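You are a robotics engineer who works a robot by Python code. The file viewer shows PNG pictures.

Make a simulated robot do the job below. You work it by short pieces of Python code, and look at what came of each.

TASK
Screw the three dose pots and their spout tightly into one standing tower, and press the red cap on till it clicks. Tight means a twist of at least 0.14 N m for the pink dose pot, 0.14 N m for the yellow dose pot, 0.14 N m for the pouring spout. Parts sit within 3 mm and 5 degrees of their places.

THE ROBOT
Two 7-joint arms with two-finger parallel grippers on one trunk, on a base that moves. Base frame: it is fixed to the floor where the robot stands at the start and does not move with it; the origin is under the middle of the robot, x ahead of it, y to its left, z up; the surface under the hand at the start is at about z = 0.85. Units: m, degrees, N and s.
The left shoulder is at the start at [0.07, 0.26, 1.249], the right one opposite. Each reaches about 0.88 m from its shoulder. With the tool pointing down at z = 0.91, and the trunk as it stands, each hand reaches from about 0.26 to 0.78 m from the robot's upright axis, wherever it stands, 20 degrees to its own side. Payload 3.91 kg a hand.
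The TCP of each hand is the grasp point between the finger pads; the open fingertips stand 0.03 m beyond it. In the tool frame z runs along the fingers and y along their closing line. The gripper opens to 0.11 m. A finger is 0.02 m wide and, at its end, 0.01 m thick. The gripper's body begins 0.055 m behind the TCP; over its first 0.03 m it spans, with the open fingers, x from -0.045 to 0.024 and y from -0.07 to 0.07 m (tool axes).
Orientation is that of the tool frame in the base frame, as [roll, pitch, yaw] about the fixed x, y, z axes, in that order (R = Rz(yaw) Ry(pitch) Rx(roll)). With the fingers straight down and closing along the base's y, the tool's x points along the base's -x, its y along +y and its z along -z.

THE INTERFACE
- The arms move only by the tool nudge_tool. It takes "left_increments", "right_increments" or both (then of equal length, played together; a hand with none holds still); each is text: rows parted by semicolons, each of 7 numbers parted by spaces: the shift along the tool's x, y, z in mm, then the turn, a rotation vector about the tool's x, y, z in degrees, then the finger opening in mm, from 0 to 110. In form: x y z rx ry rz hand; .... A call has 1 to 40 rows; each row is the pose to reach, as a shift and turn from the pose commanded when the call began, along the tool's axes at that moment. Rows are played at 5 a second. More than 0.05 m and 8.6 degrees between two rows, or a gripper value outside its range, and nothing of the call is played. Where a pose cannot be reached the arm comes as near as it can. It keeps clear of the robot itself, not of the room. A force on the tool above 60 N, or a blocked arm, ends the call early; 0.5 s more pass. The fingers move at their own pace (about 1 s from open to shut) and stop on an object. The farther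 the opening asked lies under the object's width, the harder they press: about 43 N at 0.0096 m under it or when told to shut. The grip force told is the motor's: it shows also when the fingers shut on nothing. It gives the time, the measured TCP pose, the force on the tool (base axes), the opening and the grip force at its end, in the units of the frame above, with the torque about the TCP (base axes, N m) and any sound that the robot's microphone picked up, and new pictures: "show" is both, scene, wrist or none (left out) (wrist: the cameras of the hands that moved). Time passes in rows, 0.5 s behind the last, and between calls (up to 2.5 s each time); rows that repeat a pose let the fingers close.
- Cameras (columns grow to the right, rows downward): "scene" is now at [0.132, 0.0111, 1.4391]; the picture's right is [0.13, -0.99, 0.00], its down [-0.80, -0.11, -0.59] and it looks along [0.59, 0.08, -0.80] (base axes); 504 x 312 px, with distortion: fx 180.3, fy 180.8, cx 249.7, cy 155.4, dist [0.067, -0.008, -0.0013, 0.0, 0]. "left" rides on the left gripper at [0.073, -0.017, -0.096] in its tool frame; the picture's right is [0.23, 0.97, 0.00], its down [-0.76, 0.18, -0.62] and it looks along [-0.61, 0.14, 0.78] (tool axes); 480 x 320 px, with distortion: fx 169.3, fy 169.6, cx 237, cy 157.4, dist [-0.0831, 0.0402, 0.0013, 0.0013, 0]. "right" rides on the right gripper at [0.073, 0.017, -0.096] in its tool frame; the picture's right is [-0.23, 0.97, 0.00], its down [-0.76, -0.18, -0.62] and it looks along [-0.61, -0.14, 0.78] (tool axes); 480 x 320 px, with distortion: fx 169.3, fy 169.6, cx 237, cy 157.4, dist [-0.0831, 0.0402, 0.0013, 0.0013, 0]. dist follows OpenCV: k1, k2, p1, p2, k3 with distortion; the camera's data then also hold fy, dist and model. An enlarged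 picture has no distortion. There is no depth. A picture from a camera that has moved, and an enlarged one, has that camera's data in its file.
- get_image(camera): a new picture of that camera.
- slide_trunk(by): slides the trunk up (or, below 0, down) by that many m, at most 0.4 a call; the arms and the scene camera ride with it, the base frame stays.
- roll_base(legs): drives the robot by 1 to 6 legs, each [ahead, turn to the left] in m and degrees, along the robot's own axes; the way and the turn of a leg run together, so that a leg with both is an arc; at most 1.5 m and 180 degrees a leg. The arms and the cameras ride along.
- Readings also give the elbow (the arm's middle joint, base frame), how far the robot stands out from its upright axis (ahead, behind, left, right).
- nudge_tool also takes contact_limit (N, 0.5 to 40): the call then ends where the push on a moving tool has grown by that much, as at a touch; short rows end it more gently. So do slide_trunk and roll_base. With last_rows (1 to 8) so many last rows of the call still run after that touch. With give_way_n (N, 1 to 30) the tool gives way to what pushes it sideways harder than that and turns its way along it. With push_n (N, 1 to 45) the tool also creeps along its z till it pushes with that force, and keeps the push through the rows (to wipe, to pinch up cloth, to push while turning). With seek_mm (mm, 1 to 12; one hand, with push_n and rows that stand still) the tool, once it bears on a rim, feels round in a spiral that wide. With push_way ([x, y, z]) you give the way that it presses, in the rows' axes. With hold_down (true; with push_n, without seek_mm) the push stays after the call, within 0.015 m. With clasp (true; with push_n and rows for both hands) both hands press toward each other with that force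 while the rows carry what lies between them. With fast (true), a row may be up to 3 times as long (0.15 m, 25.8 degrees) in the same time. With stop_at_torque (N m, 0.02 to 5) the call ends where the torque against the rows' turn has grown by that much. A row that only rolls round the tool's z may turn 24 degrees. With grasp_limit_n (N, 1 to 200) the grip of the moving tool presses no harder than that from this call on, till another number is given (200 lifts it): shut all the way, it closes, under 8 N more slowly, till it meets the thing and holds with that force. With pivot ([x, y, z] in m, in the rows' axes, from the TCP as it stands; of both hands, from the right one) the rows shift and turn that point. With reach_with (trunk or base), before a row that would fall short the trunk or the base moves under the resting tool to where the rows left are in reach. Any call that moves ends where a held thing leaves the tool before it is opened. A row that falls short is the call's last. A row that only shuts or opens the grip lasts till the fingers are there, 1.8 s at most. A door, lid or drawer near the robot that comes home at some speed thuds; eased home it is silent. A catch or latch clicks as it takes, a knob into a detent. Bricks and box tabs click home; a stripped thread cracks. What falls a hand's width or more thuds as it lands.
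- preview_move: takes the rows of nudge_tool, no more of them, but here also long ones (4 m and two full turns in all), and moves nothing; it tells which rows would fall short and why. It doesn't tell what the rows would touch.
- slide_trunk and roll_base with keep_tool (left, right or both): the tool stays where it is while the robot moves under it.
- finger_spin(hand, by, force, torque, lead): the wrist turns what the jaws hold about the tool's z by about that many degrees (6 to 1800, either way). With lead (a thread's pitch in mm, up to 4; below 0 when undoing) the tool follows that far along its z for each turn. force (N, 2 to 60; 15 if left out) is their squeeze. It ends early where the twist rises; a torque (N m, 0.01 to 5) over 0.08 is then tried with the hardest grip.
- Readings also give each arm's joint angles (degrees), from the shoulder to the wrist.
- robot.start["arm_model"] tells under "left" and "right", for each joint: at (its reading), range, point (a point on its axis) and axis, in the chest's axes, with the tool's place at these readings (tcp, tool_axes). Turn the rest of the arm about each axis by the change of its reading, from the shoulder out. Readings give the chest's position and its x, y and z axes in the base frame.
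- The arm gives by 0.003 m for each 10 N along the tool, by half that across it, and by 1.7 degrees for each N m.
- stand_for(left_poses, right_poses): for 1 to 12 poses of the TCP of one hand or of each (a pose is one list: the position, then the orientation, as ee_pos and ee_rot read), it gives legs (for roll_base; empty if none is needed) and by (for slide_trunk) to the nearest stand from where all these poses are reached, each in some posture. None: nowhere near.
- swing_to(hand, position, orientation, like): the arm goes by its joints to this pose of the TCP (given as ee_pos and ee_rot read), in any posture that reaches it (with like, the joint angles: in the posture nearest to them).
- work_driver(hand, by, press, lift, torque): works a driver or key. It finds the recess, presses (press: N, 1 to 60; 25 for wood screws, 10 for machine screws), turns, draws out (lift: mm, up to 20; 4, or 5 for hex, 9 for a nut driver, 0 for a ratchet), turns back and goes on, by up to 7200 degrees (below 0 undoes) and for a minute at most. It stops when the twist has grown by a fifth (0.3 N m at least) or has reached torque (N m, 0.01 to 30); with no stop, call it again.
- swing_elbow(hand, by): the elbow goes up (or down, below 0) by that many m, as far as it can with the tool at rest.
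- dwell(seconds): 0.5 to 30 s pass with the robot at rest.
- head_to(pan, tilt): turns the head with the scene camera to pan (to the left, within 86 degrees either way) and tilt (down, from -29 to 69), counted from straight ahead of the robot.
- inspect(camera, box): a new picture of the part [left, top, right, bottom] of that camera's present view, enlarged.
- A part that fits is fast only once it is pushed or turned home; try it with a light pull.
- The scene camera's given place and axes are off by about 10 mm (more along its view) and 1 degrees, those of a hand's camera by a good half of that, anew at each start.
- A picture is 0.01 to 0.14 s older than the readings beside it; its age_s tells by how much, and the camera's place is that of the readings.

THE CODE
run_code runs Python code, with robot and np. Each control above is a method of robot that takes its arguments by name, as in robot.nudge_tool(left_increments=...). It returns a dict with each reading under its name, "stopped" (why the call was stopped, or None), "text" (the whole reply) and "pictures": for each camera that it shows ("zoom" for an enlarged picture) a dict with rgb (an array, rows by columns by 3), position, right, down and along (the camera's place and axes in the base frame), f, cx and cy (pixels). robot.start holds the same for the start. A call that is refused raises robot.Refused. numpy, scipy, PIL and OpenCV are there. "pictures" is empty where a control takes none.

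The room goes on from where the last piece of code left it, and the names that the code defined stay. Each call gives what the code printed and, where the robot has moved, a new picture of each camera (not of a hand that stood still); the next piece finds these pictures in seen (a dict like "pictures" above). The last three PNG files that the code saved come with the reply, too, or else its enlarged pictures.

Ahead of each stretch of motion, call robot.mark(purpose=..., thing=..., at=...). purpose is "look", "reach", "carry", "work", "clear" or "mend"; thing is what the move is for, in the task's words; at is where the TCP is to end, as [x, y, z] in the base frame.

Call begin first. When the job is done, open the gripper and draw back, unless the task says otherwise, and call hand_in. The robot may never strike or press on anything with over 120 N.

Request:
begin()

```text
The code runs in /workdir/runs/start0.
t: 0.0
left_ee_pos: [0.5929, 0.2235, 1.1586]
left_ee_rot: [-179.9, -0.1, 180.0]
left_wrist_force: [-0.5, -0.1, -0.7]
left_ft_torque: [0.0, -0.02, -0.02]
left_gripper_width: 0.1098
left_grasp_force: 0.0
left_joint angles: [120.3, 19.8, -114.3, 77.9, -83.6, 30.4, 143.7]
left_elbow: [0.3922, 0.3632, 1.4218]
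right_ee_pos: [0.3526, -0.1572, 1.1603]
right_ee_rot: [179.9, 0.1, -180.0]
right_wrist_force: [-0.6, -0.6, -0.5]
right_ft_torque: [0.03, 0.02, 0.0]
right_gripper_width: 0.1101
right_grasp_force: 0.1
right_joint angles: [128.6, 26.5, -96.2, 137.7, -70.6, 31.1, -155.3]
right_elbow: [0.3476, -0.4015, 1.4668]
trunk travel left (down, up): [-0.759, 0.181]
robot x, y, heading: [-0.0018, -0.0016, -0.1]
stands out: [0.646, 0.284, 0.443, 0.47]
chest position: [-0.0006, 0.0001, 1.25]
chest axes: [[1.0, 0.0, -0.0002], [0.0, 1.0, 0.0], [0.0002, 0.0, 1.0]]
head pan, tilt: [7.7, 53.5]
at 0 s; pictures: scene, right, left
```

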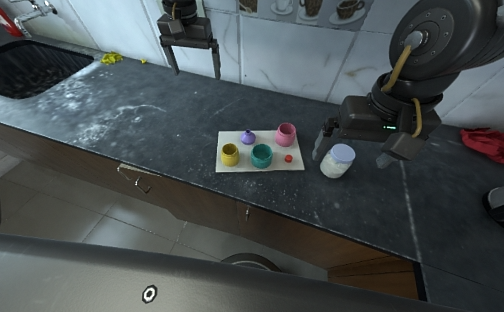

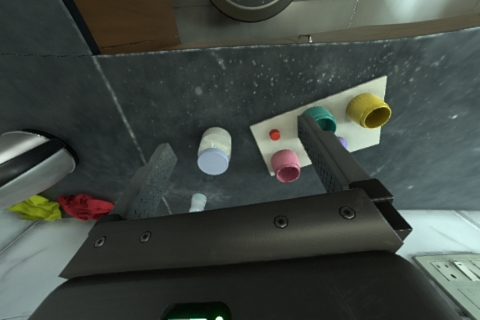

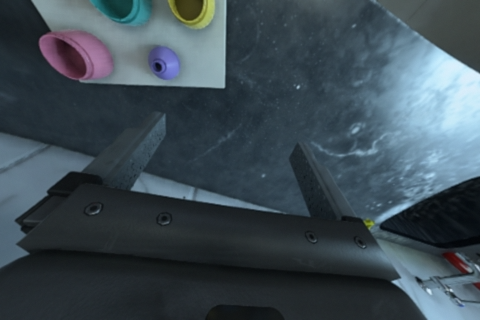

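```python
print(robot.start.keys())
import json
print(robot.start["arm_model"])
from PIL import Image
def save(p,name):
    Image.fromarray(p['rgb']).save(name)
z1=robot.inspect(camera="scene", box=[205,110,315,180])
print(z1['text'])
zs=z1['pictures']['zoom']; print({k:v for k,v in zs.items() if k!='rgb'}, zs['rgb'].shape)
save(zs,'zs.png')
z2=robot.inspect(camera="right", box=[240,70,400,190]); zr=z2['pictures']['zoom']; save(zr,'zr.png')
z3=robot.inspect(camera="left", box=[30,0,240,110]); zl=z3['pictures']['zoom']; save(zl,'zl.png')
for p in (zr,zl): print({k:v for k,v in p.items() if k!='rgb'}, p['rgb'].shape)
for k,p in robot.start['pictures'].items(): print(k,{k:v for k,v in p.items() if k!='rgb'})
```

```text
dict_keys(['stopped', 'text', 't', 'left_ee_pos', 'left_ee_rot', 'left_wrist_force', 'left_ft_torque', 'left_gripper_width', 'left_grasp_force', 'left_joint angles', 'left_elbow', 'right_ee_pos', 'right_ee_rot', 'right_wrist_force', 'right_ft_torque', 'right_gripper_width', 'right_grasp_force', 'right_joint angles', 'right_elbow', 'trunk travel left (down, up)', 'robot x, y, heading', 'stands out', 'chest position', 'chest axes', 'head pan, tilt', 'pictures', 'arm_model'])
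{'left': {'at': [120.29, 19.85, -114.28, 77.93, -83.65, 30.37, 143.66], 'range': [[-66.0, 170.0], [-23.0, 147.0], [-147.0, 147.0], [2.0, 144.0], [-84.0, 84.0], [-115.0, 115.0], [-172.0, 172.0]], 'point': [[0.0698, 0.1878, 0.0001], [0.0698, 0.2601, 0.0001], [0.162, 0.2987, 0.054], [0.3918, 0.362, 0.1735], [0.5605, 0.1998, 0.1671], [0.5921, 0.223, 0.1002], [0.5921, 0.223, 0.0452]], 'axis': [[0.0, -1.0, 0.0], [-0.5046, 0.0, 0.8633], [-0.8121, -0.3395, -0.4746], [0.3394, 0.3868, -0.8574], [-0.6949, -0.5113, -0.5057], [-0.5926, 0.8055, -0.0002], [-0.0003, 0.0001, 1.0]], 'slides': [False, False, False, False, False, False, False], 'tcp': [0.5921, 0.223, -0.0898], 'tool_axes': [[-1.0, 0.0, -0.0003], [0.0, 1.0, -0.0001], [0.0003, -0.0001, -1.0]]}, 'right': {'at': [128.56, 26.51, -96.16, 137.66, -70.62, 31.09, -155.29], 'range': [[-66.0, 170.0], [-23.0, 147.0], [-147.0, 147.0], [2.0, 144.0], [-84.0, 84.0], [-115.0, 115.0], [-172.0, 172.0]], 'point': [[0.0698, -0.1878, 0.0001], [0.0698, -0.2602, 0.0001], [0.1492, -0.3108, 0.0634], [0.3473, -0.4015, 0.2172], [0.3161, -0.1748, 0.1677], [0.3526, -0.1579, 0.1014], [0.3527, -0.1578, 0.0464]], 'axis': [[0.0, -1.0, 0.0], [0.6235, 0.0, -0.7818], [0.6996, -0.4464, 0.558], [-0.5825, 0.096, 0.8071], [0.7771, 0.357, 0.5184], [-0.4182, 0.9084, 0.0014], [0.0015, 0.0022, -1.0]], 'slides': [False, False, False, False, False, False, False], 'tcp': [0.3529, -0.1575, -0.0886], 'tool_axes': [[-1.0, -0.0001, -0.0015], [-0.0001, 1.0, 0.0022], [0.0015, 0.0022, -1.0]]}}
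4.50 times; it has an f, cx and cy of its own
{'position': array([0.132 , 0.0111, 1.4391]), 'right': array([ 0.1346, -0.9909,  0.    ]), 'down': array([-0.7969, -0.1083, -0.5943]), 'along': array([ 0.5889,  0.08  , -0.8042]), 'f': 810.5, 'cx': 206.4, 'cy': 202.4, 'age_s': 0.044} (313, 504, 3)
{'position': array([ 0.2795, -0.1413,  1.2549]), 'right': array([0.2265, 0.974 , 0.0022]), 'down': array([ 0.7613, -0.1784,  0.6232]), 'along': array([ 0.6075, -0.1395, -0.782 ]), 'f': 434.2, 'cx': 18.5, 'cy': 233.5, 'age_s': 0.047} (320, 480, 3)
{'position': array([0.5188, 0.2057, 1.2546]), 'right': array([-2.270e-01,  9.739e-01,  1.000e-04]), 'down': array([0.7619, 0.1775, 0.6229]), 'along': array([ 0.6068,  0.1414, -0.7822]), 'f': 375.0, 'cx': 473.3, 'cy': 376.7, 'age_s': 0.038} (320, 480, 3)
scene {'position': array([0.132 , 0.0111, 1.4391]), 'right': array([ 0.1346, -0.9909,  0.    ]), 'down': array([-0.7969, -0.1083, -0.5943]), 'along': array([ 0.5889,  0.08  , -0.8042]), 'f': 180.3, 'cx': 249.7, 'cy': 155.4, 'fy': 180.8, 'dist': array([ 0.067 , -0.008 , -0.0013,  0.    ,  0.    ]), 'model': 'radial', 'age_s': 0.044}
right {'position': array([ 0.2795, -0.1413,  1.2549]), 'right': array([0.2265, 0.974 , 0.0022]), 'down': array([ 0.7613, -0.1784,  0.6232]), 'along': array([ 0.6075, -0.1395, -0.782 ]), 'f': 169.3, 'cx': 237.0, 'cy': 157.4, 'fy': 169.6, 'dist': array([-0.0831,  0.0402,  0.0013,  0.0013,  0.    ]), 'model': 'radial', 'age_s': 0.047}
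left {'position': array([0.5188, 0.2057, 1.2546]), 'right': array([-2.270e-01,  9.739e-01,  1.000e-04]), 'down': array([0.7619, 0.1775, 0.6229]), 'along': array([ 0.6068,  0.1414, -0.7822]), 'f': 169.3, 'cx': 237.0, 'cy': 157.4, 'fy': 169.6, 'dist': array([-0.0831,  0.0402,  0.0013,  0.0013,  0.    ]), 'model': 'radial', 'age_s': 0.038}
at 0 s; pictures: zs.png, zr.png, zl.png
```

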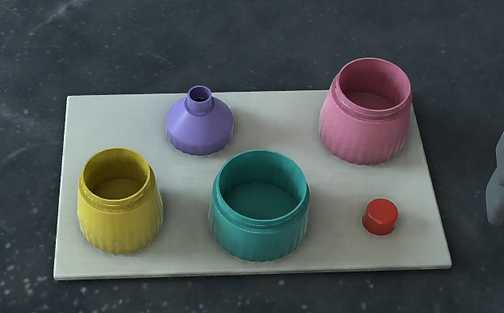

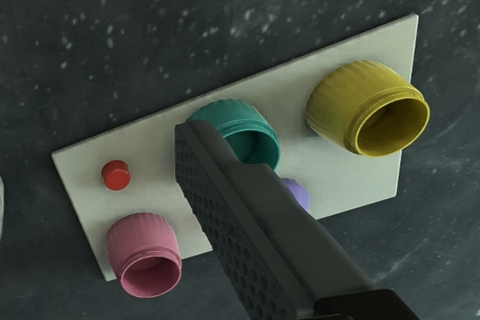

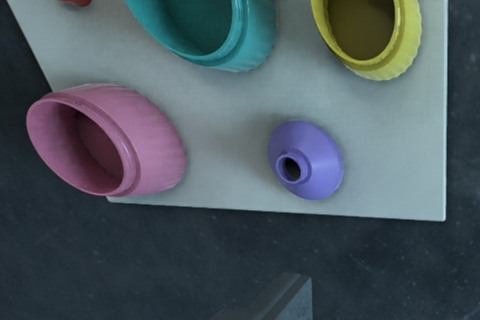

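```python
import cv2
def zoom(cam,box):
    return robot.inspect(camera=cam, box=[int(round(b)) for b in box])['pictures']['zoom']
def up(p,s=2):
    return cv2.resize(p['rgb'],None,fx=s,fy=s,interpolation=cv2.INTER_CUBIC)
A=zoom("scene",[212,124,278,174]); B=zoom("scene",[242,118,308,170])
Image.fromarray(up(A,3)).save('a.png'); Image.fromarray(up(B,3)).save('b.png')
for p in (A,B): print({k:v for k,v in p.items() if k!='rgb'}, p['rgb'].shape)
```

```text
{'position': array([0.132 , 0.0111, 1.4391]), 'right': array([ 0.1346, -0.9909,  0.    ]), 'down': array([-0.7969, -0.1083, -0.5943]), 'along': array([ 0.5889,  0.08  , -0.8042]), 'f': 1132.5, 'cx': 281.3, 'cy': 196.2, 'age_s': 0.044} (313, 504, 3)
{'position': array([0.132 , 0.0111, 1.4391]), 'right': array([ 0.1346, -0.9909,  0.    ]), 'down': array([-0.7969, -0.1083, -0.5943]), 'along': array([ 0.5889,  0.08  , -0.8042]), 'f': 1090.1, 'cx': 100.1, 'cy': 224.4, 'age_s': 0.044} (313, 504, 3)
at 0 s; pictures: a.png, b.png
```

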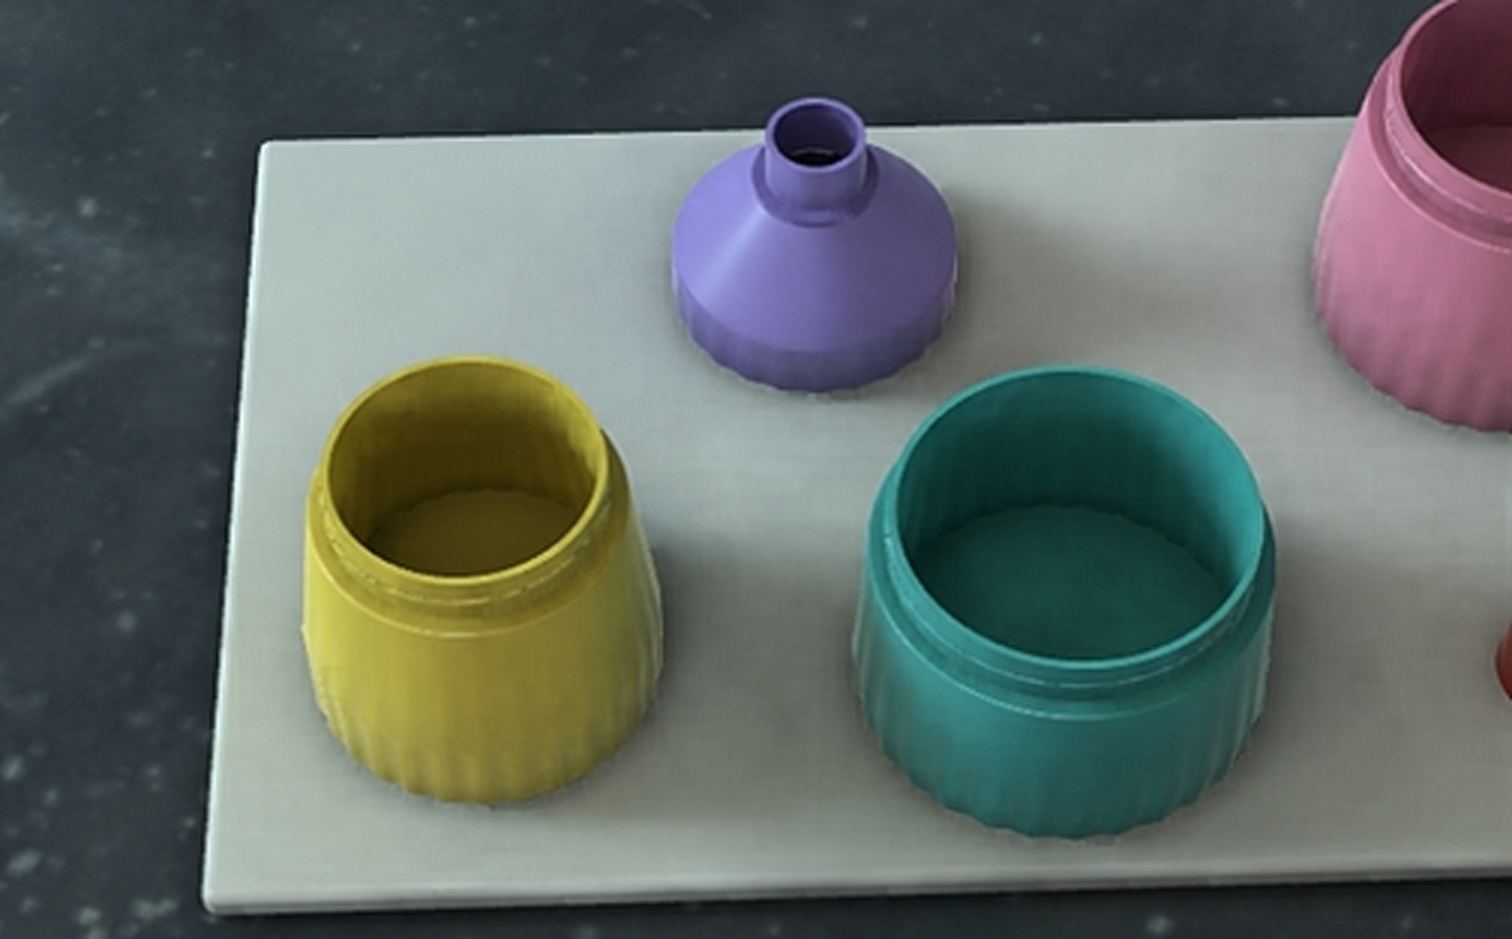

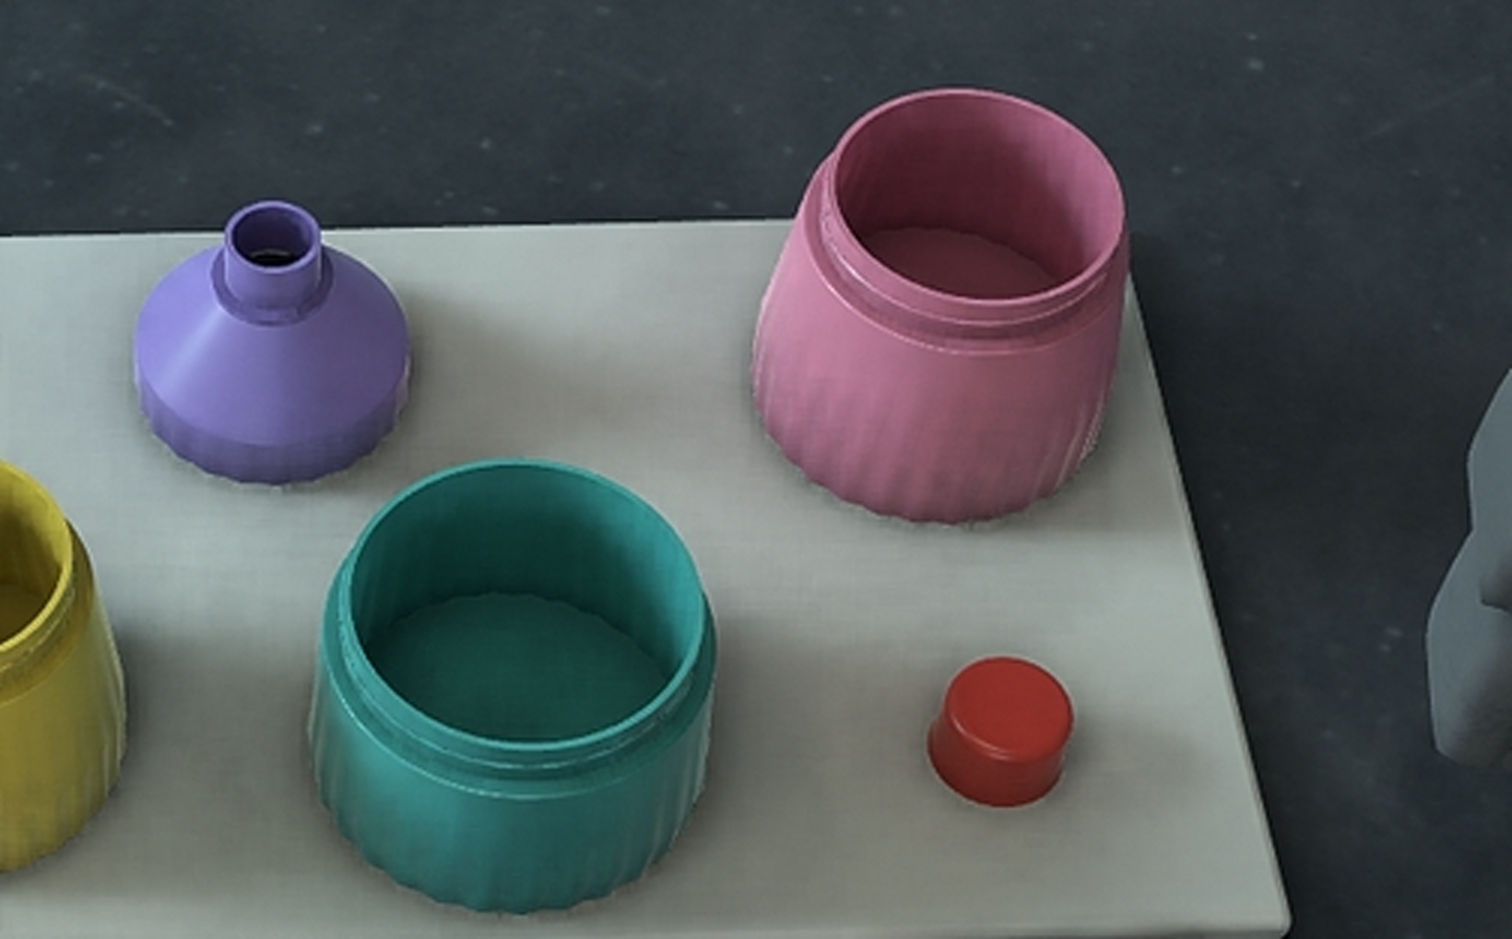

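```python
C=zoom("right",[255,118,325,188]); D=zoom("right",[330,85,400,135]); E=zoom("left",[30,0,225,92])
Image.fromarray(up(C,3)).save('a.png'); Image.fromarray(up(D,3)).save('b.png'); Image.fromarray(up(E,3)).save('c.png')
for p in (C,D,E): print({k:v for k,v in p.items() if k in('f','cx','cy')}, p['rgb'].shape)
```

```text
{'f': 758.2, 'cx': -2.0, 'cy': 180.5} (320, 480, 3)
{'f': 1030.6, 'cx': -565.8, 'cy': 459.7} (320, 480, 3)
{'f': 404.5, 'cx': 508.9, 'cy': 406.3} (320, 480, 3)
at 0 s; pictures: a.png, b.png, c.png
```

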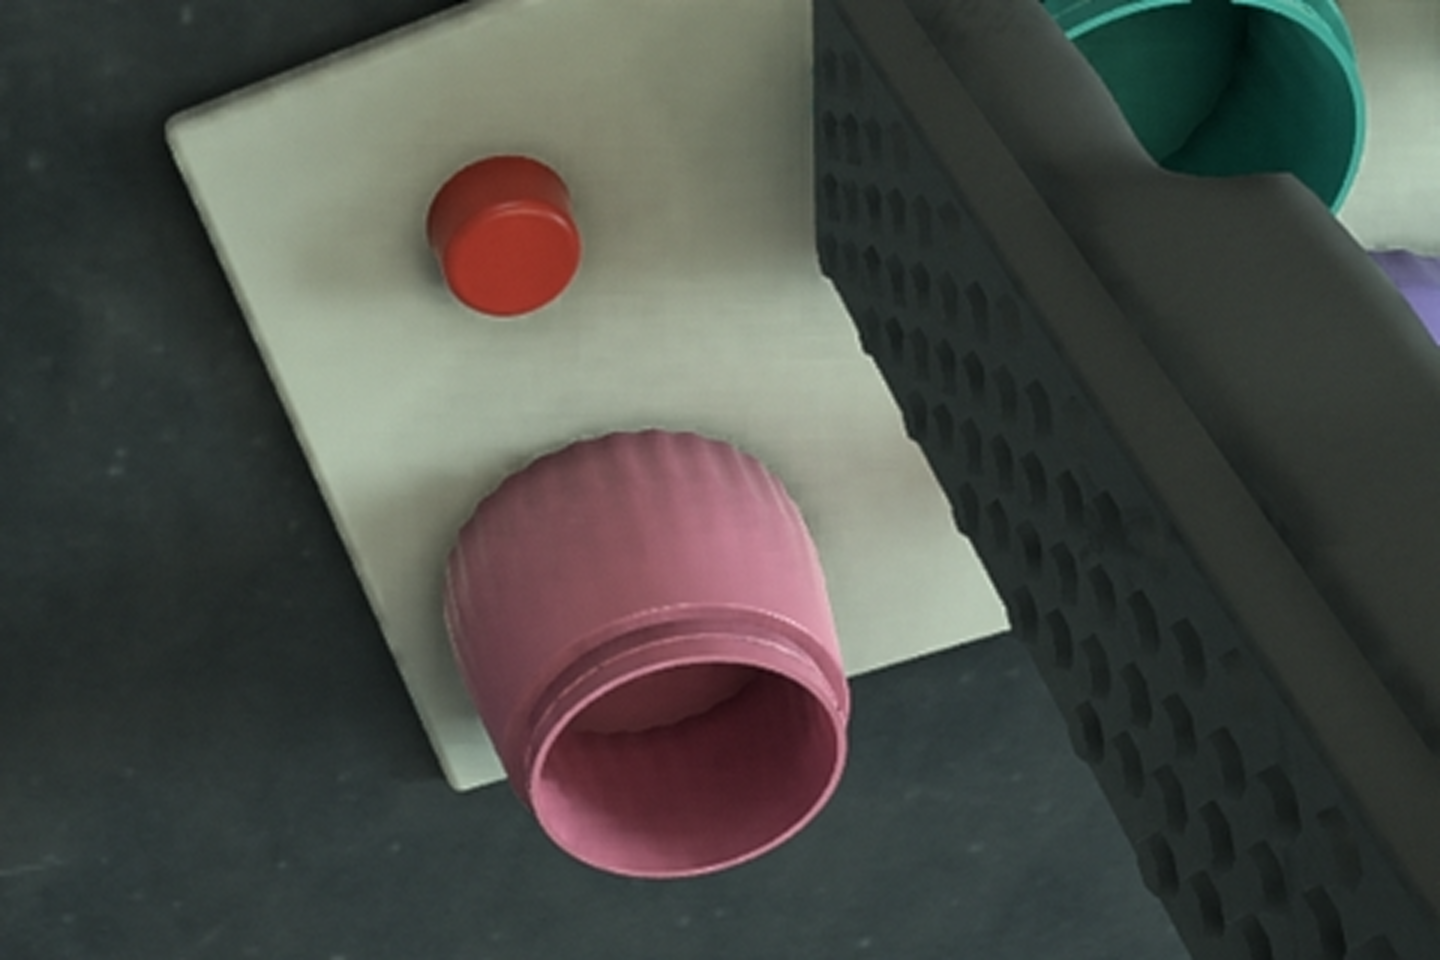

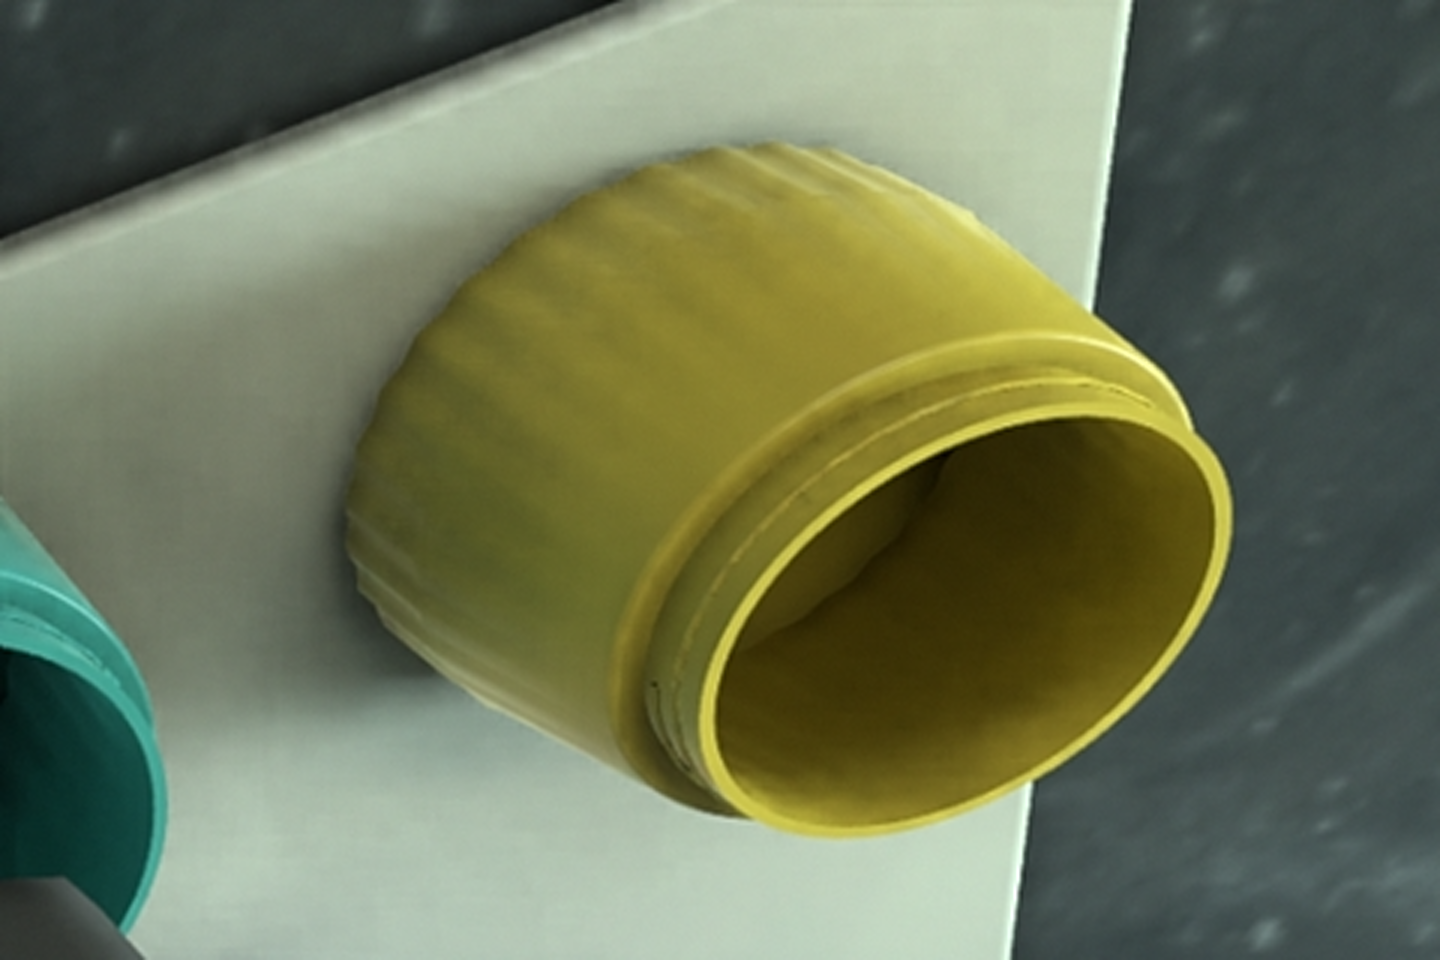

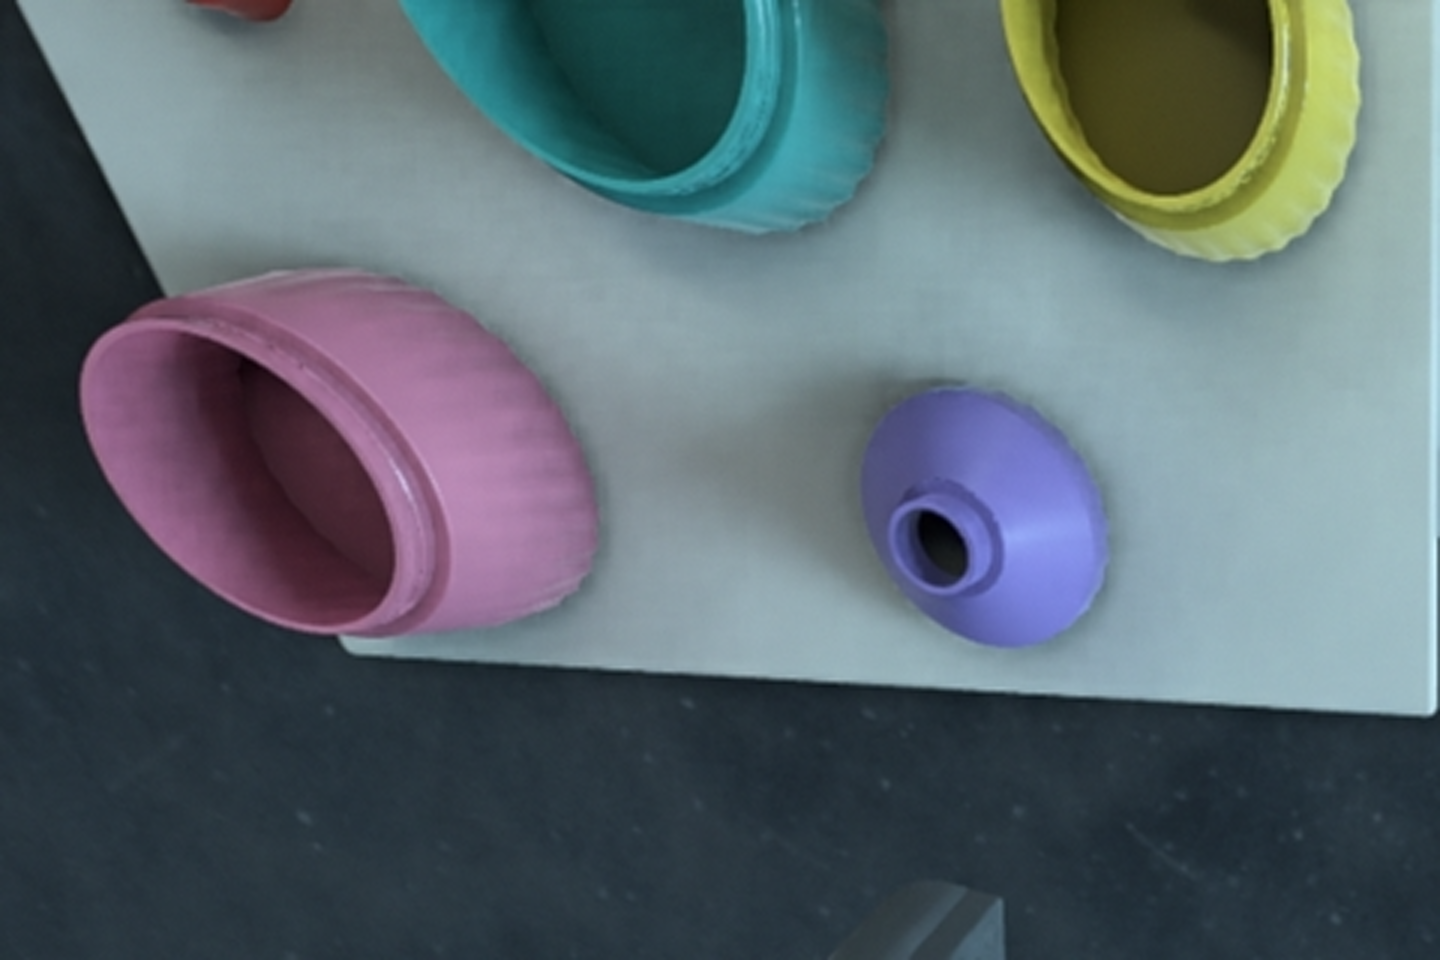

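```python
from scipy.spatial.transform import Rotation as Rot
from scipy.optimize import least_squares
def camRT(p,corr):
    R=np.stack([p['right'],p['down'],p['along']],1)
    U,_,Vt=np.linalg.svd(R); R=U@Vt
    t=np.array(p['position'])+R@corr[:3]
    return R@Rot.from_rotvec(corr[3:6]).as_matrix(),t
def proj(p,X,corr=np.zeros(6),s=3):
    R,t=camRT(p,corr); q=(np.atleast_2d(X)-t)@R
    uv=q[:,:2]/q[:,2:]*p['f']+[p['cx'],p['cy']]
    return (uv+0.5)*s-0.5
def ray(p,uv,corr=np.zeros(6),s=3):
    R,t=camRT(p,corr); uv=(np.atleast_2d(np.array(uv,float))+0.5)/s-0.5
    d=np.c_[(uv-[p['cx'],p['cy']])/p['f'],np.ones(len(uv))]@R.T
    return t,d
def onz(p,uv,z,corr=np.zeros(6),s=3):
    t,d=ray(p,uv,corr,s); return t+d*((z-t[2])/d[:,2:])
views={'A':(A,'scene'),'B':(B,'scene'),'C':(C,'right'),'D':(D,'right'),'E':(E,'left')}
obs=[
('A','yel','rim',[(467,355),(322,470),(609,465),(465,586)]),
('A','yel','sh',[(465,634),(307,510),(631,500)]),
('A','yel','bot',[(480,804),(330,718),(645,708),(400,787),(570,783)]),
('A','teal','rim',[(1070,365),(889,515),(1266,520),(1080,671)]),
('A','teal','sh',[(1075,717),(868,540),(1277,555)]),
('A','teal','bot',[(1065,838),(900,768),(1220,762),(980,822),(1150,820)]),
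('A','sp','rim',[(815,97),(765,135),(866,135),(815,173)]),
('A','sp','sh',[(815,352),(673,250),(957,245)]),
('A','sp','sh2',[(815,226),(752,178),(878,178)]),
('A','sp','bot',[(815,393),(700,347),(930,345)]),
('B','pink','rim',[(965,87),(829,185),(1127,210),(990,307)]),
('B','pink','sh',[(990,353),(803,220)]),
('B','pink','bot',[(945,523),(800,462),(1080,465)]),
('B','cap','rim',[(1005,657),(944,705),(1074,715),(1012,761)]),
('B','cap','bot',[(1000,806),(929,748)]),
('B','teal','rim',[(525,458),(346,600),(708,605),(530,752)]),
('C','pink','rim',[(660,880),(530,785),(848,745),(720,652)]),
('C','pink','sh',[(710,604),(560,668)]),
('C','pink','bot',[(650,429),(500,484),(770,475),(447,570)]),
('C','cap','rim',[(505,316),(443,265),(581,250),(520,205)]),
('C','cap','bot',[(505,155),(428,222)]),
('D','yel','rim',[(840,838),(699,720),(1232,505),(1085,402)]),
('D','yel','sh',[(1030,333),(614,690),(800,415)]),
('D','yel','bot',[(770,142),(346,530),(560,213),(420,335)]),
('E','pink','rim',[(80,395),(160,318),(405,545),(325,634)]),
('E','pink','sh',[(450,530),(345,365)]),
('E','pink','bot',[(598,520),(530,375),(450,305)]),
('E','sp','rim',[(888,535),(925,498),(978,560),(942,596)]),
('E','sp','sh',[(862,485),(1015,647)]),
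('E','teal','rim',[(640,195),(758,40),(400,5),(500,130)]),
('E','teal','sh',[(797,20),(670,215)]),
('E','teal','bot',[(888,70),(770,233),(860,185)]),
('E','yel','rim',[(1170,209),(1288,40),(1002,10)]),
('E','yel','bot',[(1360,100),(1230,262),(1325,205)]),
]
pts=[('A','m0',(262,142)),('E','m0',(1438,714)),('A','m1',(203,905)),('B','m2',(1290,925)),('C','m2',(166,130)),('C','m3',(456,791)),('E','m3',(350,654))]
P0={'z0':0.855}
for n,xy,h,r in [('yel',(0.53,0.14),0.06,0.028),('teal',(0.54,0.02),0.05,0.037),('pink',(0.66,-0.07),0.06,0.032),('sp',(0.64,0.09),0.04,0.011),('cap',(0.56,-0.09),0.016,0.014)]:
    P0[n+'x'],P0[n+'y']=xy
    for f in set(o[2] for o in obs if o[1]==n):
        P0[n+f+'r']=r
        if f!='bot':P0[n+f+'h']=h
for v,n,uv in pts:
    X=onz(views[v][0],uv,0.855)[0]; P0[n+'x'],P0[n+'y']=X[:2]
for c in('scene','left','right'):
    for i in range(6):P0[c+str(i)]=0.
def corr(P,c): return np.array([P[c+str(i)] for i in range(6)])
extra=[]
def resid(P):
    r=[]
    for v,n,f,uv in obs:
        p,c=views[v]; X=onz(p,uv,P['z0']+P.get(n+f+'h',0),corr(P,c))
        w=0.0004*max(1,np.sqrt(len(uv)/8))
        r+=list((np.hypot(X[:,0]-P[n+'x'],X[:,1]-P[n+'y'])-P[n+f+'r'])/w)
    for v,n,uv in pts:
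        p,c=views[v]; X=onz(p,uv,P['z0'],corr(P,c))[0]
        r+=[(X[0]-P[n+'x'])/0.001,(X[1]-P[n+'y'])/0.001]
    for c,st,sr in(('scene',0.007,0.7),('left',0.004,0.4),('right',0.004,0.4)):
        k=corr(P,c); r+=list(k[:3]/st)+list(k[3:]/np.radians(sr))
    r.append((P['z0']-0.855)/0.01)
    for e in extra: r+=list(np.atleast_1d(e(P)))
    return np.array(r)
def fit(P0):
    ks=list(P0); s=least_squares(lambda x:resid(dict(zip(ks,x))),[P0[k] for k in ks],x_scale=0.001,loss='soft_l1',f_scale=2)
    cov=np.linalg.pinv(s.jac.T@s.jac)
    return dict(zip(ks,s.x)),dict(zip(ks,np.sqrt(np.diag(cov)))),s
P,S,s=fit(P0)
print(np.sqrt(np.mean(s.fun**2)),np.abs(s.fun).max())
for k in P: print(k,round(P[k]*1000,1),'+-',round(S[k]*1000,1))
```

```text
0.9342948516595898 5.9877556828071
z0 863.6 +- 5.5
yelx 499.9 +- 3.3
yely 124.2 +- 3.1
yelrimr 26.9 +- 0.3
yelrimh 63.1 +- 1.0
yelshr 30.5 +- 0.4
yelshh 52.5 +- 1.0
yelbotr 34.7 +- 0.5
tealx 514.7 +- 3.4
tealy 9.9 +- 3.0
tealrimr 35.9 +- 0.4
tealrimh 51.7 +- 0.8
tealshr 39.2 +- 0.5
tealshh 41.1 +- 1.0
tealbotr 40.7 +- 0.6
pinkx 625.4 +- 4.3
pinky -74.6 +- 3.4
pinkrimr 31.6 +- 0.4
pinkrimh 63.9 +- 0.9
pinkshr 35.8 +- 0.7
pinkshh 54.5 +- 1.2
pinkbotr 38.3 +- 0.6
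spx 605.8 +- 4.1
spy 73.1 +- 3.1
sprimr 10.7 +- 0.2
sprimh 48.4 +- 0.8
spshr 30.6 +- 0.4
spshh 14.8 +- 0.7
spsh2r 13.2 +- 0.3
spsh2h 34.9 +- 0.9
spbotr 30.1 +- 0.5
capx 529.0 +- 3.6
capy -92.1 +- 3.4
caprimr 13.1 +- 0.2
caprimh 14.8 +- 0.9
capbotr 14.4 +- 0.4
m0x 629.3 +- 4.4
m0y 202.5 +- 3.7
m1x 435.3 +- 3.2
m1y 167.3 +- 3.4
m2x 494.0 +- 3.5
m2y -152.3 +- 3.8
m3x 686.9 +- 5.0
m3y -117.1 +- 3.9
scene0 3.8 +- 3.7
scene1 2.8 +- 3.5
scene2 2.0 +- 4.2
scene3 -29.0 +- 3.7
scene4 7.6 +- 4.4
scene5 -8.9 +- 4.0
left0 -1.3 +- 3.2
left1 0.3 +- 3.2
left2 0.3 +- 3.0
left3 10.7 +- 4.4
left4 3.2 +- 3.9
left5 -0.9 +- 4.2
right0 2.3 +- 3.5
right1 -1.0 +- 2.9
right2 -0.5 +- 2.7
right3 -3.6 +- 3.9
right4 1.9 +- 4.8
right5 4.9 +- 4.2
at 0 s; pictures: none, as the robot has not moved
```

```python
G1=zoom("scene",[295,60,455,190]); G2=zoom("scene",[140,0,250,90])
Image.fromarray(up(G1,3)).save('a.png'); Image.fromarray(up(G2,3)).save('b.png')
G3=zoom("scene",[60,60,460,300]); Image.fromarray(up(G3,3)).save('c.png')
```

```text
at 0 s; pictures: a.png, b.png, c.png
```

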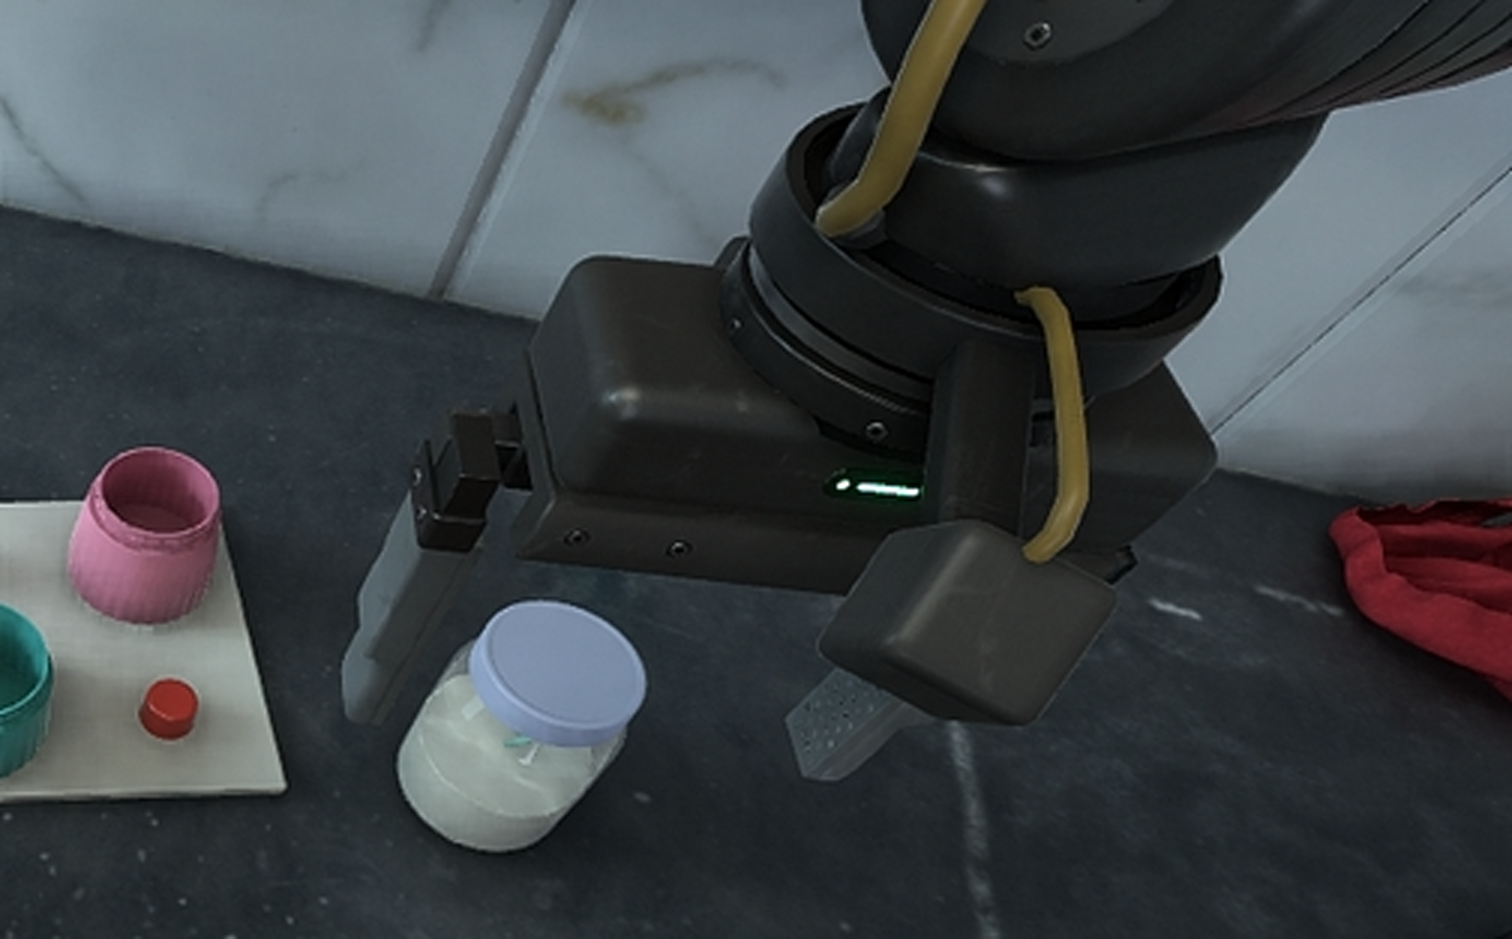

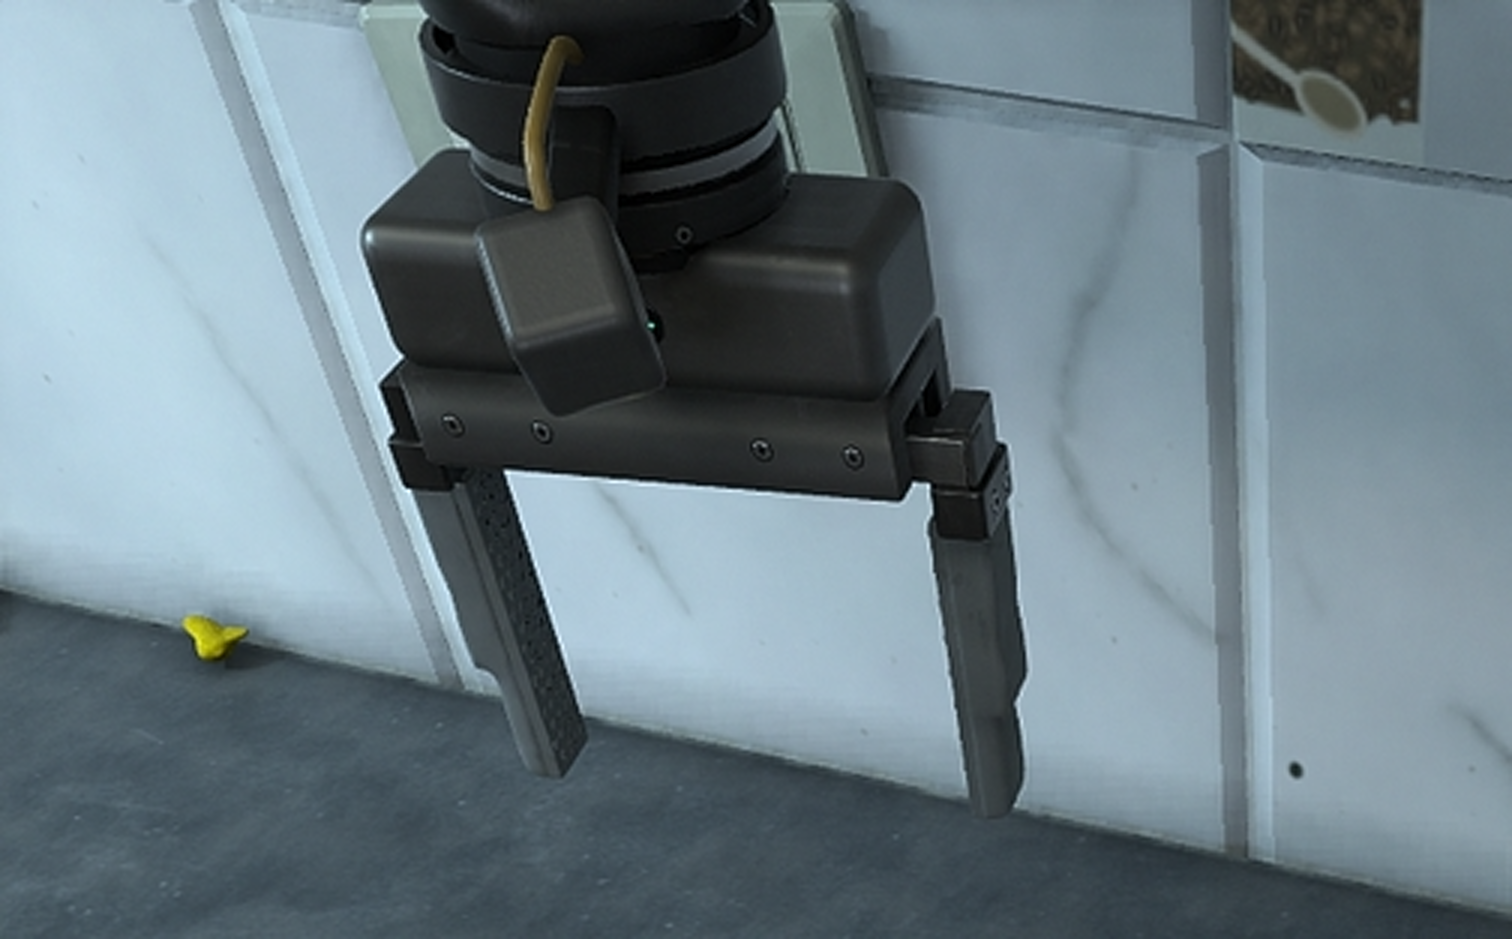

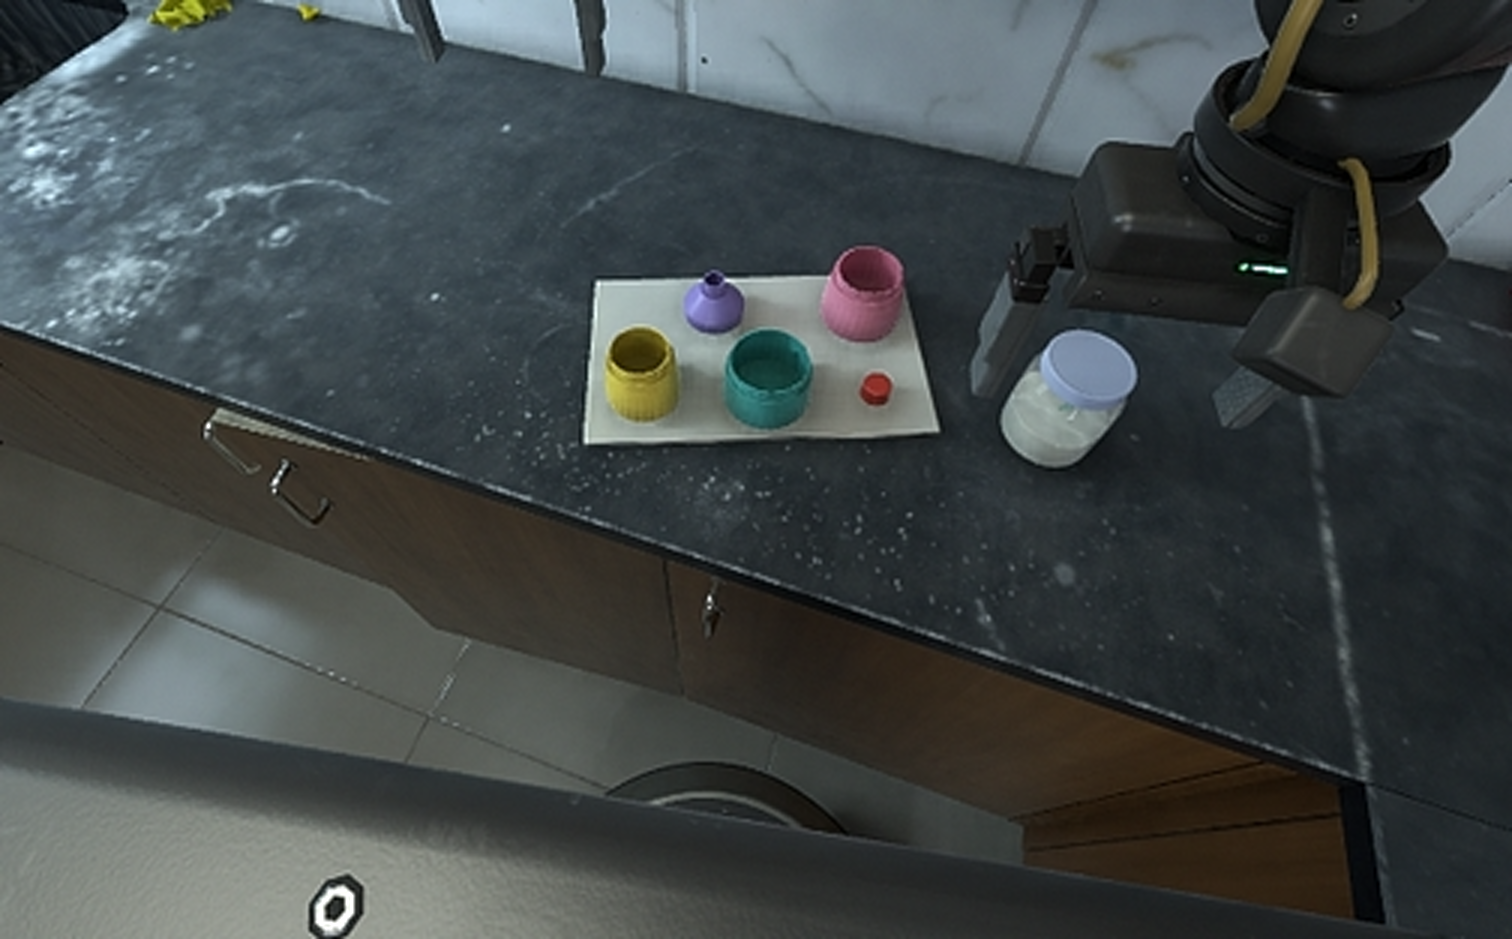

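```python
cs=corr(P,'scene')
print('edge',onz(G3,[(0,322),(500,490),(900,620),(1340,775)],0.858,cs).round(3))
print('wall',onz(G3,[(680,92),(1020,165)],0.858,cs).round(3))
print('jar',onz(G3,[(1045,465),(1002,425)],0.858,cs).round(3))
last=robot.start
def pose(h,r=None):
    r=r or last
    return np.array(r[h+'_ee_pos']),Rot.from_euler('xyz',r[h+'_ee_rot'],degrees=True).as_matrix()
def Rz(a): return Rot.from_euler('z',a,degrees=True).as_matrix()
def Ry(a): return Rot.from_euler('y',a,degrees=True).as_matrix()
def Rdown(az): return Rz(az)@np.diag([1.,-1,-1])   # tool x points to azimuth az
def Rleft(az,pitch,roll): return Rz(az)@Ry(-pitch)@Rdown(180)@Rz(roll)
cmd={h:pose(h) for h in('left','right')}
def rows(h,path,base=None):
    p0,R0=base or cmd[h]; out=[]
    for p,R,g in path:
        d=R0.T@(np.array(p)-p0)*1000; rv=Rot.from_matrix(R0.T@R).as_rotvec(degrees=True)
        out.append(' '.join('%.2f'%v for v in [*d,*rv,g]))
    return '; '.join(out)
z0=P['z0']; T=np.array([P['tealx'],P['tealy'],z0])
def holdpose(az,tilt,hc=0.027,ax=0.02):
    R=Rleft(az,90-tilt,180); return T+[0,0,hc]-ax*R[:,2],R
ph,Rh=holdpose(-5,17); print(ph,Rh.round(2))
pl0=cmd['left'][0]; pr0=cmd['right'][0]
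pre=ph-0.085*Rh[:,2]
PK=np.array([P['pinkx'],P['pinky'],z0])
L=[];Rr=[]
for t in np.linspace(0,1,7)[1:]:
    L.append((pl0+(pre-pl0)*t,Rleft(-5*t,73*t,180*t),105)); Rr.append((pr0+(PK+[0,0,0.15]-pr0)*t,Rdown(180-30*t),105))
L.append((ph,Rh,100)); Rr.append((PK+[0,0,0.05],Rdown(150),100))
for p,a in [(PK+[0,0,0.13],150),(T+[0,0,0.13],150),(T+[0,0,0.10],150)]+[(T+[0,0,0.091],a) for a in range(120,-190,-30)]:
    L.append((ph,Rh,80)); Rr.append((p,Rdown(a),78))
r=robot.preview_move(left_increments=rows('left',L),right_increments=rows('right',Rr)); print(r['text']); print(r.keys())
```

```text
edge [[ 0.491  0.786  0.858]
 [ 0.383  0.23   0.858]
 [ 0.319 -0.116  0.858]
 [ 0.254 -0.425  0.858]]
wall [[ 0.981  0.174  0.858]
 [ 0.897 -0.263  0.858]]
jar [[ 0.477 -0.246  0.858]
 [ 0.514 -0.211  0.858]]
[0.49567043 0.01161248 0.89644177] [[ 0.29 -0.09  0.95]
 [-0.03 -1.   -0.08]
 [ 0.96  0.   -0.29]]
left hand would fall short: row 5, 6, 7, 8, 9, 10 (row 5: joint 2, 5 at its end (1 is at the shoulder); short by 0.048 m and 28.0 degrees; another posture of the arm reaches the last pose; with reach_with the robot looks for a place from which the rows are in reach)
right hand would fall short: row 15, 16, 17, 18, 19, 20, 21 (row 15: joint 3, 7 at its end (1 is at the shoulder); short by 0.001 m and 169.0 degrees; another posture of the arm reaches the last pose; with reach_with the robot looks for a place from which the rows are in reach)
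dict_keys(['stopped', 'text', 'left hand would fall short', 'right hand would fall short', 'pictures'])
at 0 s; pictures: scene
```

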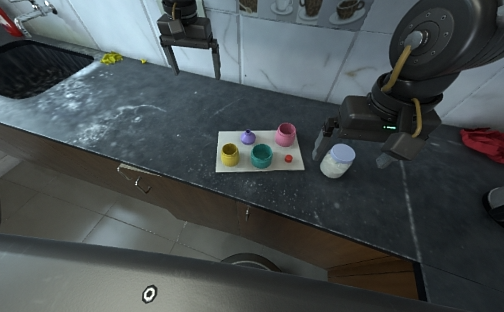

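```python
AM=robot.start['arm_model']
def rodr(a,th):
    K=np.array([[0,-a[2],a[1]],[a[2],0,-a[0]],[-a[1],a[0],0]]); return np.eye(3)+np.sin(th)*K+(1-np.cos(th))*K@K
def fk(h,q,cz=1.25,allp=False):
    m=AM[h]; R=np.eye(3); t=np.array([0,0,cz-0.001]); ps=[]
    for i in range(7):
        a=np.array(m['axis'][i]); a=a/np.linalg.norm(a); p=np.array(m['point'][i])
        ps.append(R@p+t)
        Ri=rodr(a,np.radians(q[i]-m['at'][i])); t=t+R@(p-Ri@p); R=R@Ri
    Rt=R@np.array(m['tool_axes']).T; pt=R@np.array(m['tcp'])+t
    return (pt,Rt,ps) if allp else (pt,Rt)
def ik(h,p,R,q0,cz=1.25,w=1e-3):
    rg=np.array(AM[h]['range']); q0=np.clip(q0,rg[:,0]+.1,rg[:,1]-.1)
    def f(q):
        pt,Rt=fk(h,q,cz); return np.r_[(pt-p)*1000,Rot.from_matrix(R.T@Rt).as_rotvec(degrees=True)*3,(q-q0)*w]
    s=least_squares(f,q0,bounds=(rg[:,0],rg[:,1]),max_nfev=40); return s.x,np.linalg.norm(s.fun[:6])
rng=np.random.default_rng(0)
def sols(h,p,R,cz=1.25,n=14):
    rg=np.array(AM[h]['range']); out=[]
    for i in range(n):
        q,e=ik(h,p,R,rng.uniform(rg[:,0],rg[:,1]),cz)
        if e<1: out.append(q)
    return sorted(out,key=lambda q:q[0])
np.set_printoptions(suppress=True,linewidth=160)
for cz in(1.25,1.1):
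    print('left',cz)
    for q in sols('left',ph,Rh,cz): print(q.round(0),fk('left',q,cz,True)[2][3].round(2))
    print('right',cz)
    for q in sols('right',T+[0,0,0.091],Rdown(0),cz): print(q.round(0),fk('right',q,cz,True)[2][3].round(2))
```

```text
left 1.25
[-10. -19. -32. 109.  33. -24. 149.] [0.03 0.12 0.9 ]
[  69.    5. -118.  109.  -35. -104.  -30.] [0.42 0.27 1.1 ]
[  81.   -4. -145.  110.   19. -103.  -54.] [0.44 0.21 1.17]
right 1.25
[ 90.  -2. -96.  79. -84.   1.  -9.] [ 0.45 -0.21  1.25]
[ 105.   -7. -123.   85.  -56.   18.    3.] [ 0.43 -0.19  1.33]
left 1.1
[ 12. -20. -53. 125.  84. -41. 117.] [0.16 0.11 0.76]
[  38.    3.  -52.  126.  -73. -112.  -64.] [0.32 0.26 0.81]
[  61.   13.  -85.  127.  -30. -110.  -69.] [0.4  0.32 0.92]
[  65.   14.  -90.  127.  -23. -110.  -70.] [0.41 0.32 0.94]
right 1.1
[111.  -3. -98.  82. -84.  22.  -6.] [ 0.42 -0.21  1.23]
[ 116.   -3. -107.   84.  -75.   27.   -3.] [ 0.41 -0.21  1.25]
[ 122.   -5. -117.   87.  -62.   33.    2.] [ 0.4  -0.2   1.28]
[ 124.   -6. -121.   88.  -56.   35.    5.] [ 0.39 -0.2   1.3 ]
[ 135.  -13. -141.   92.  -26.   42.   19.] [ 0.35 -0.16  1.34]
at 0 s; pictures: none, as the robot has not moved
```

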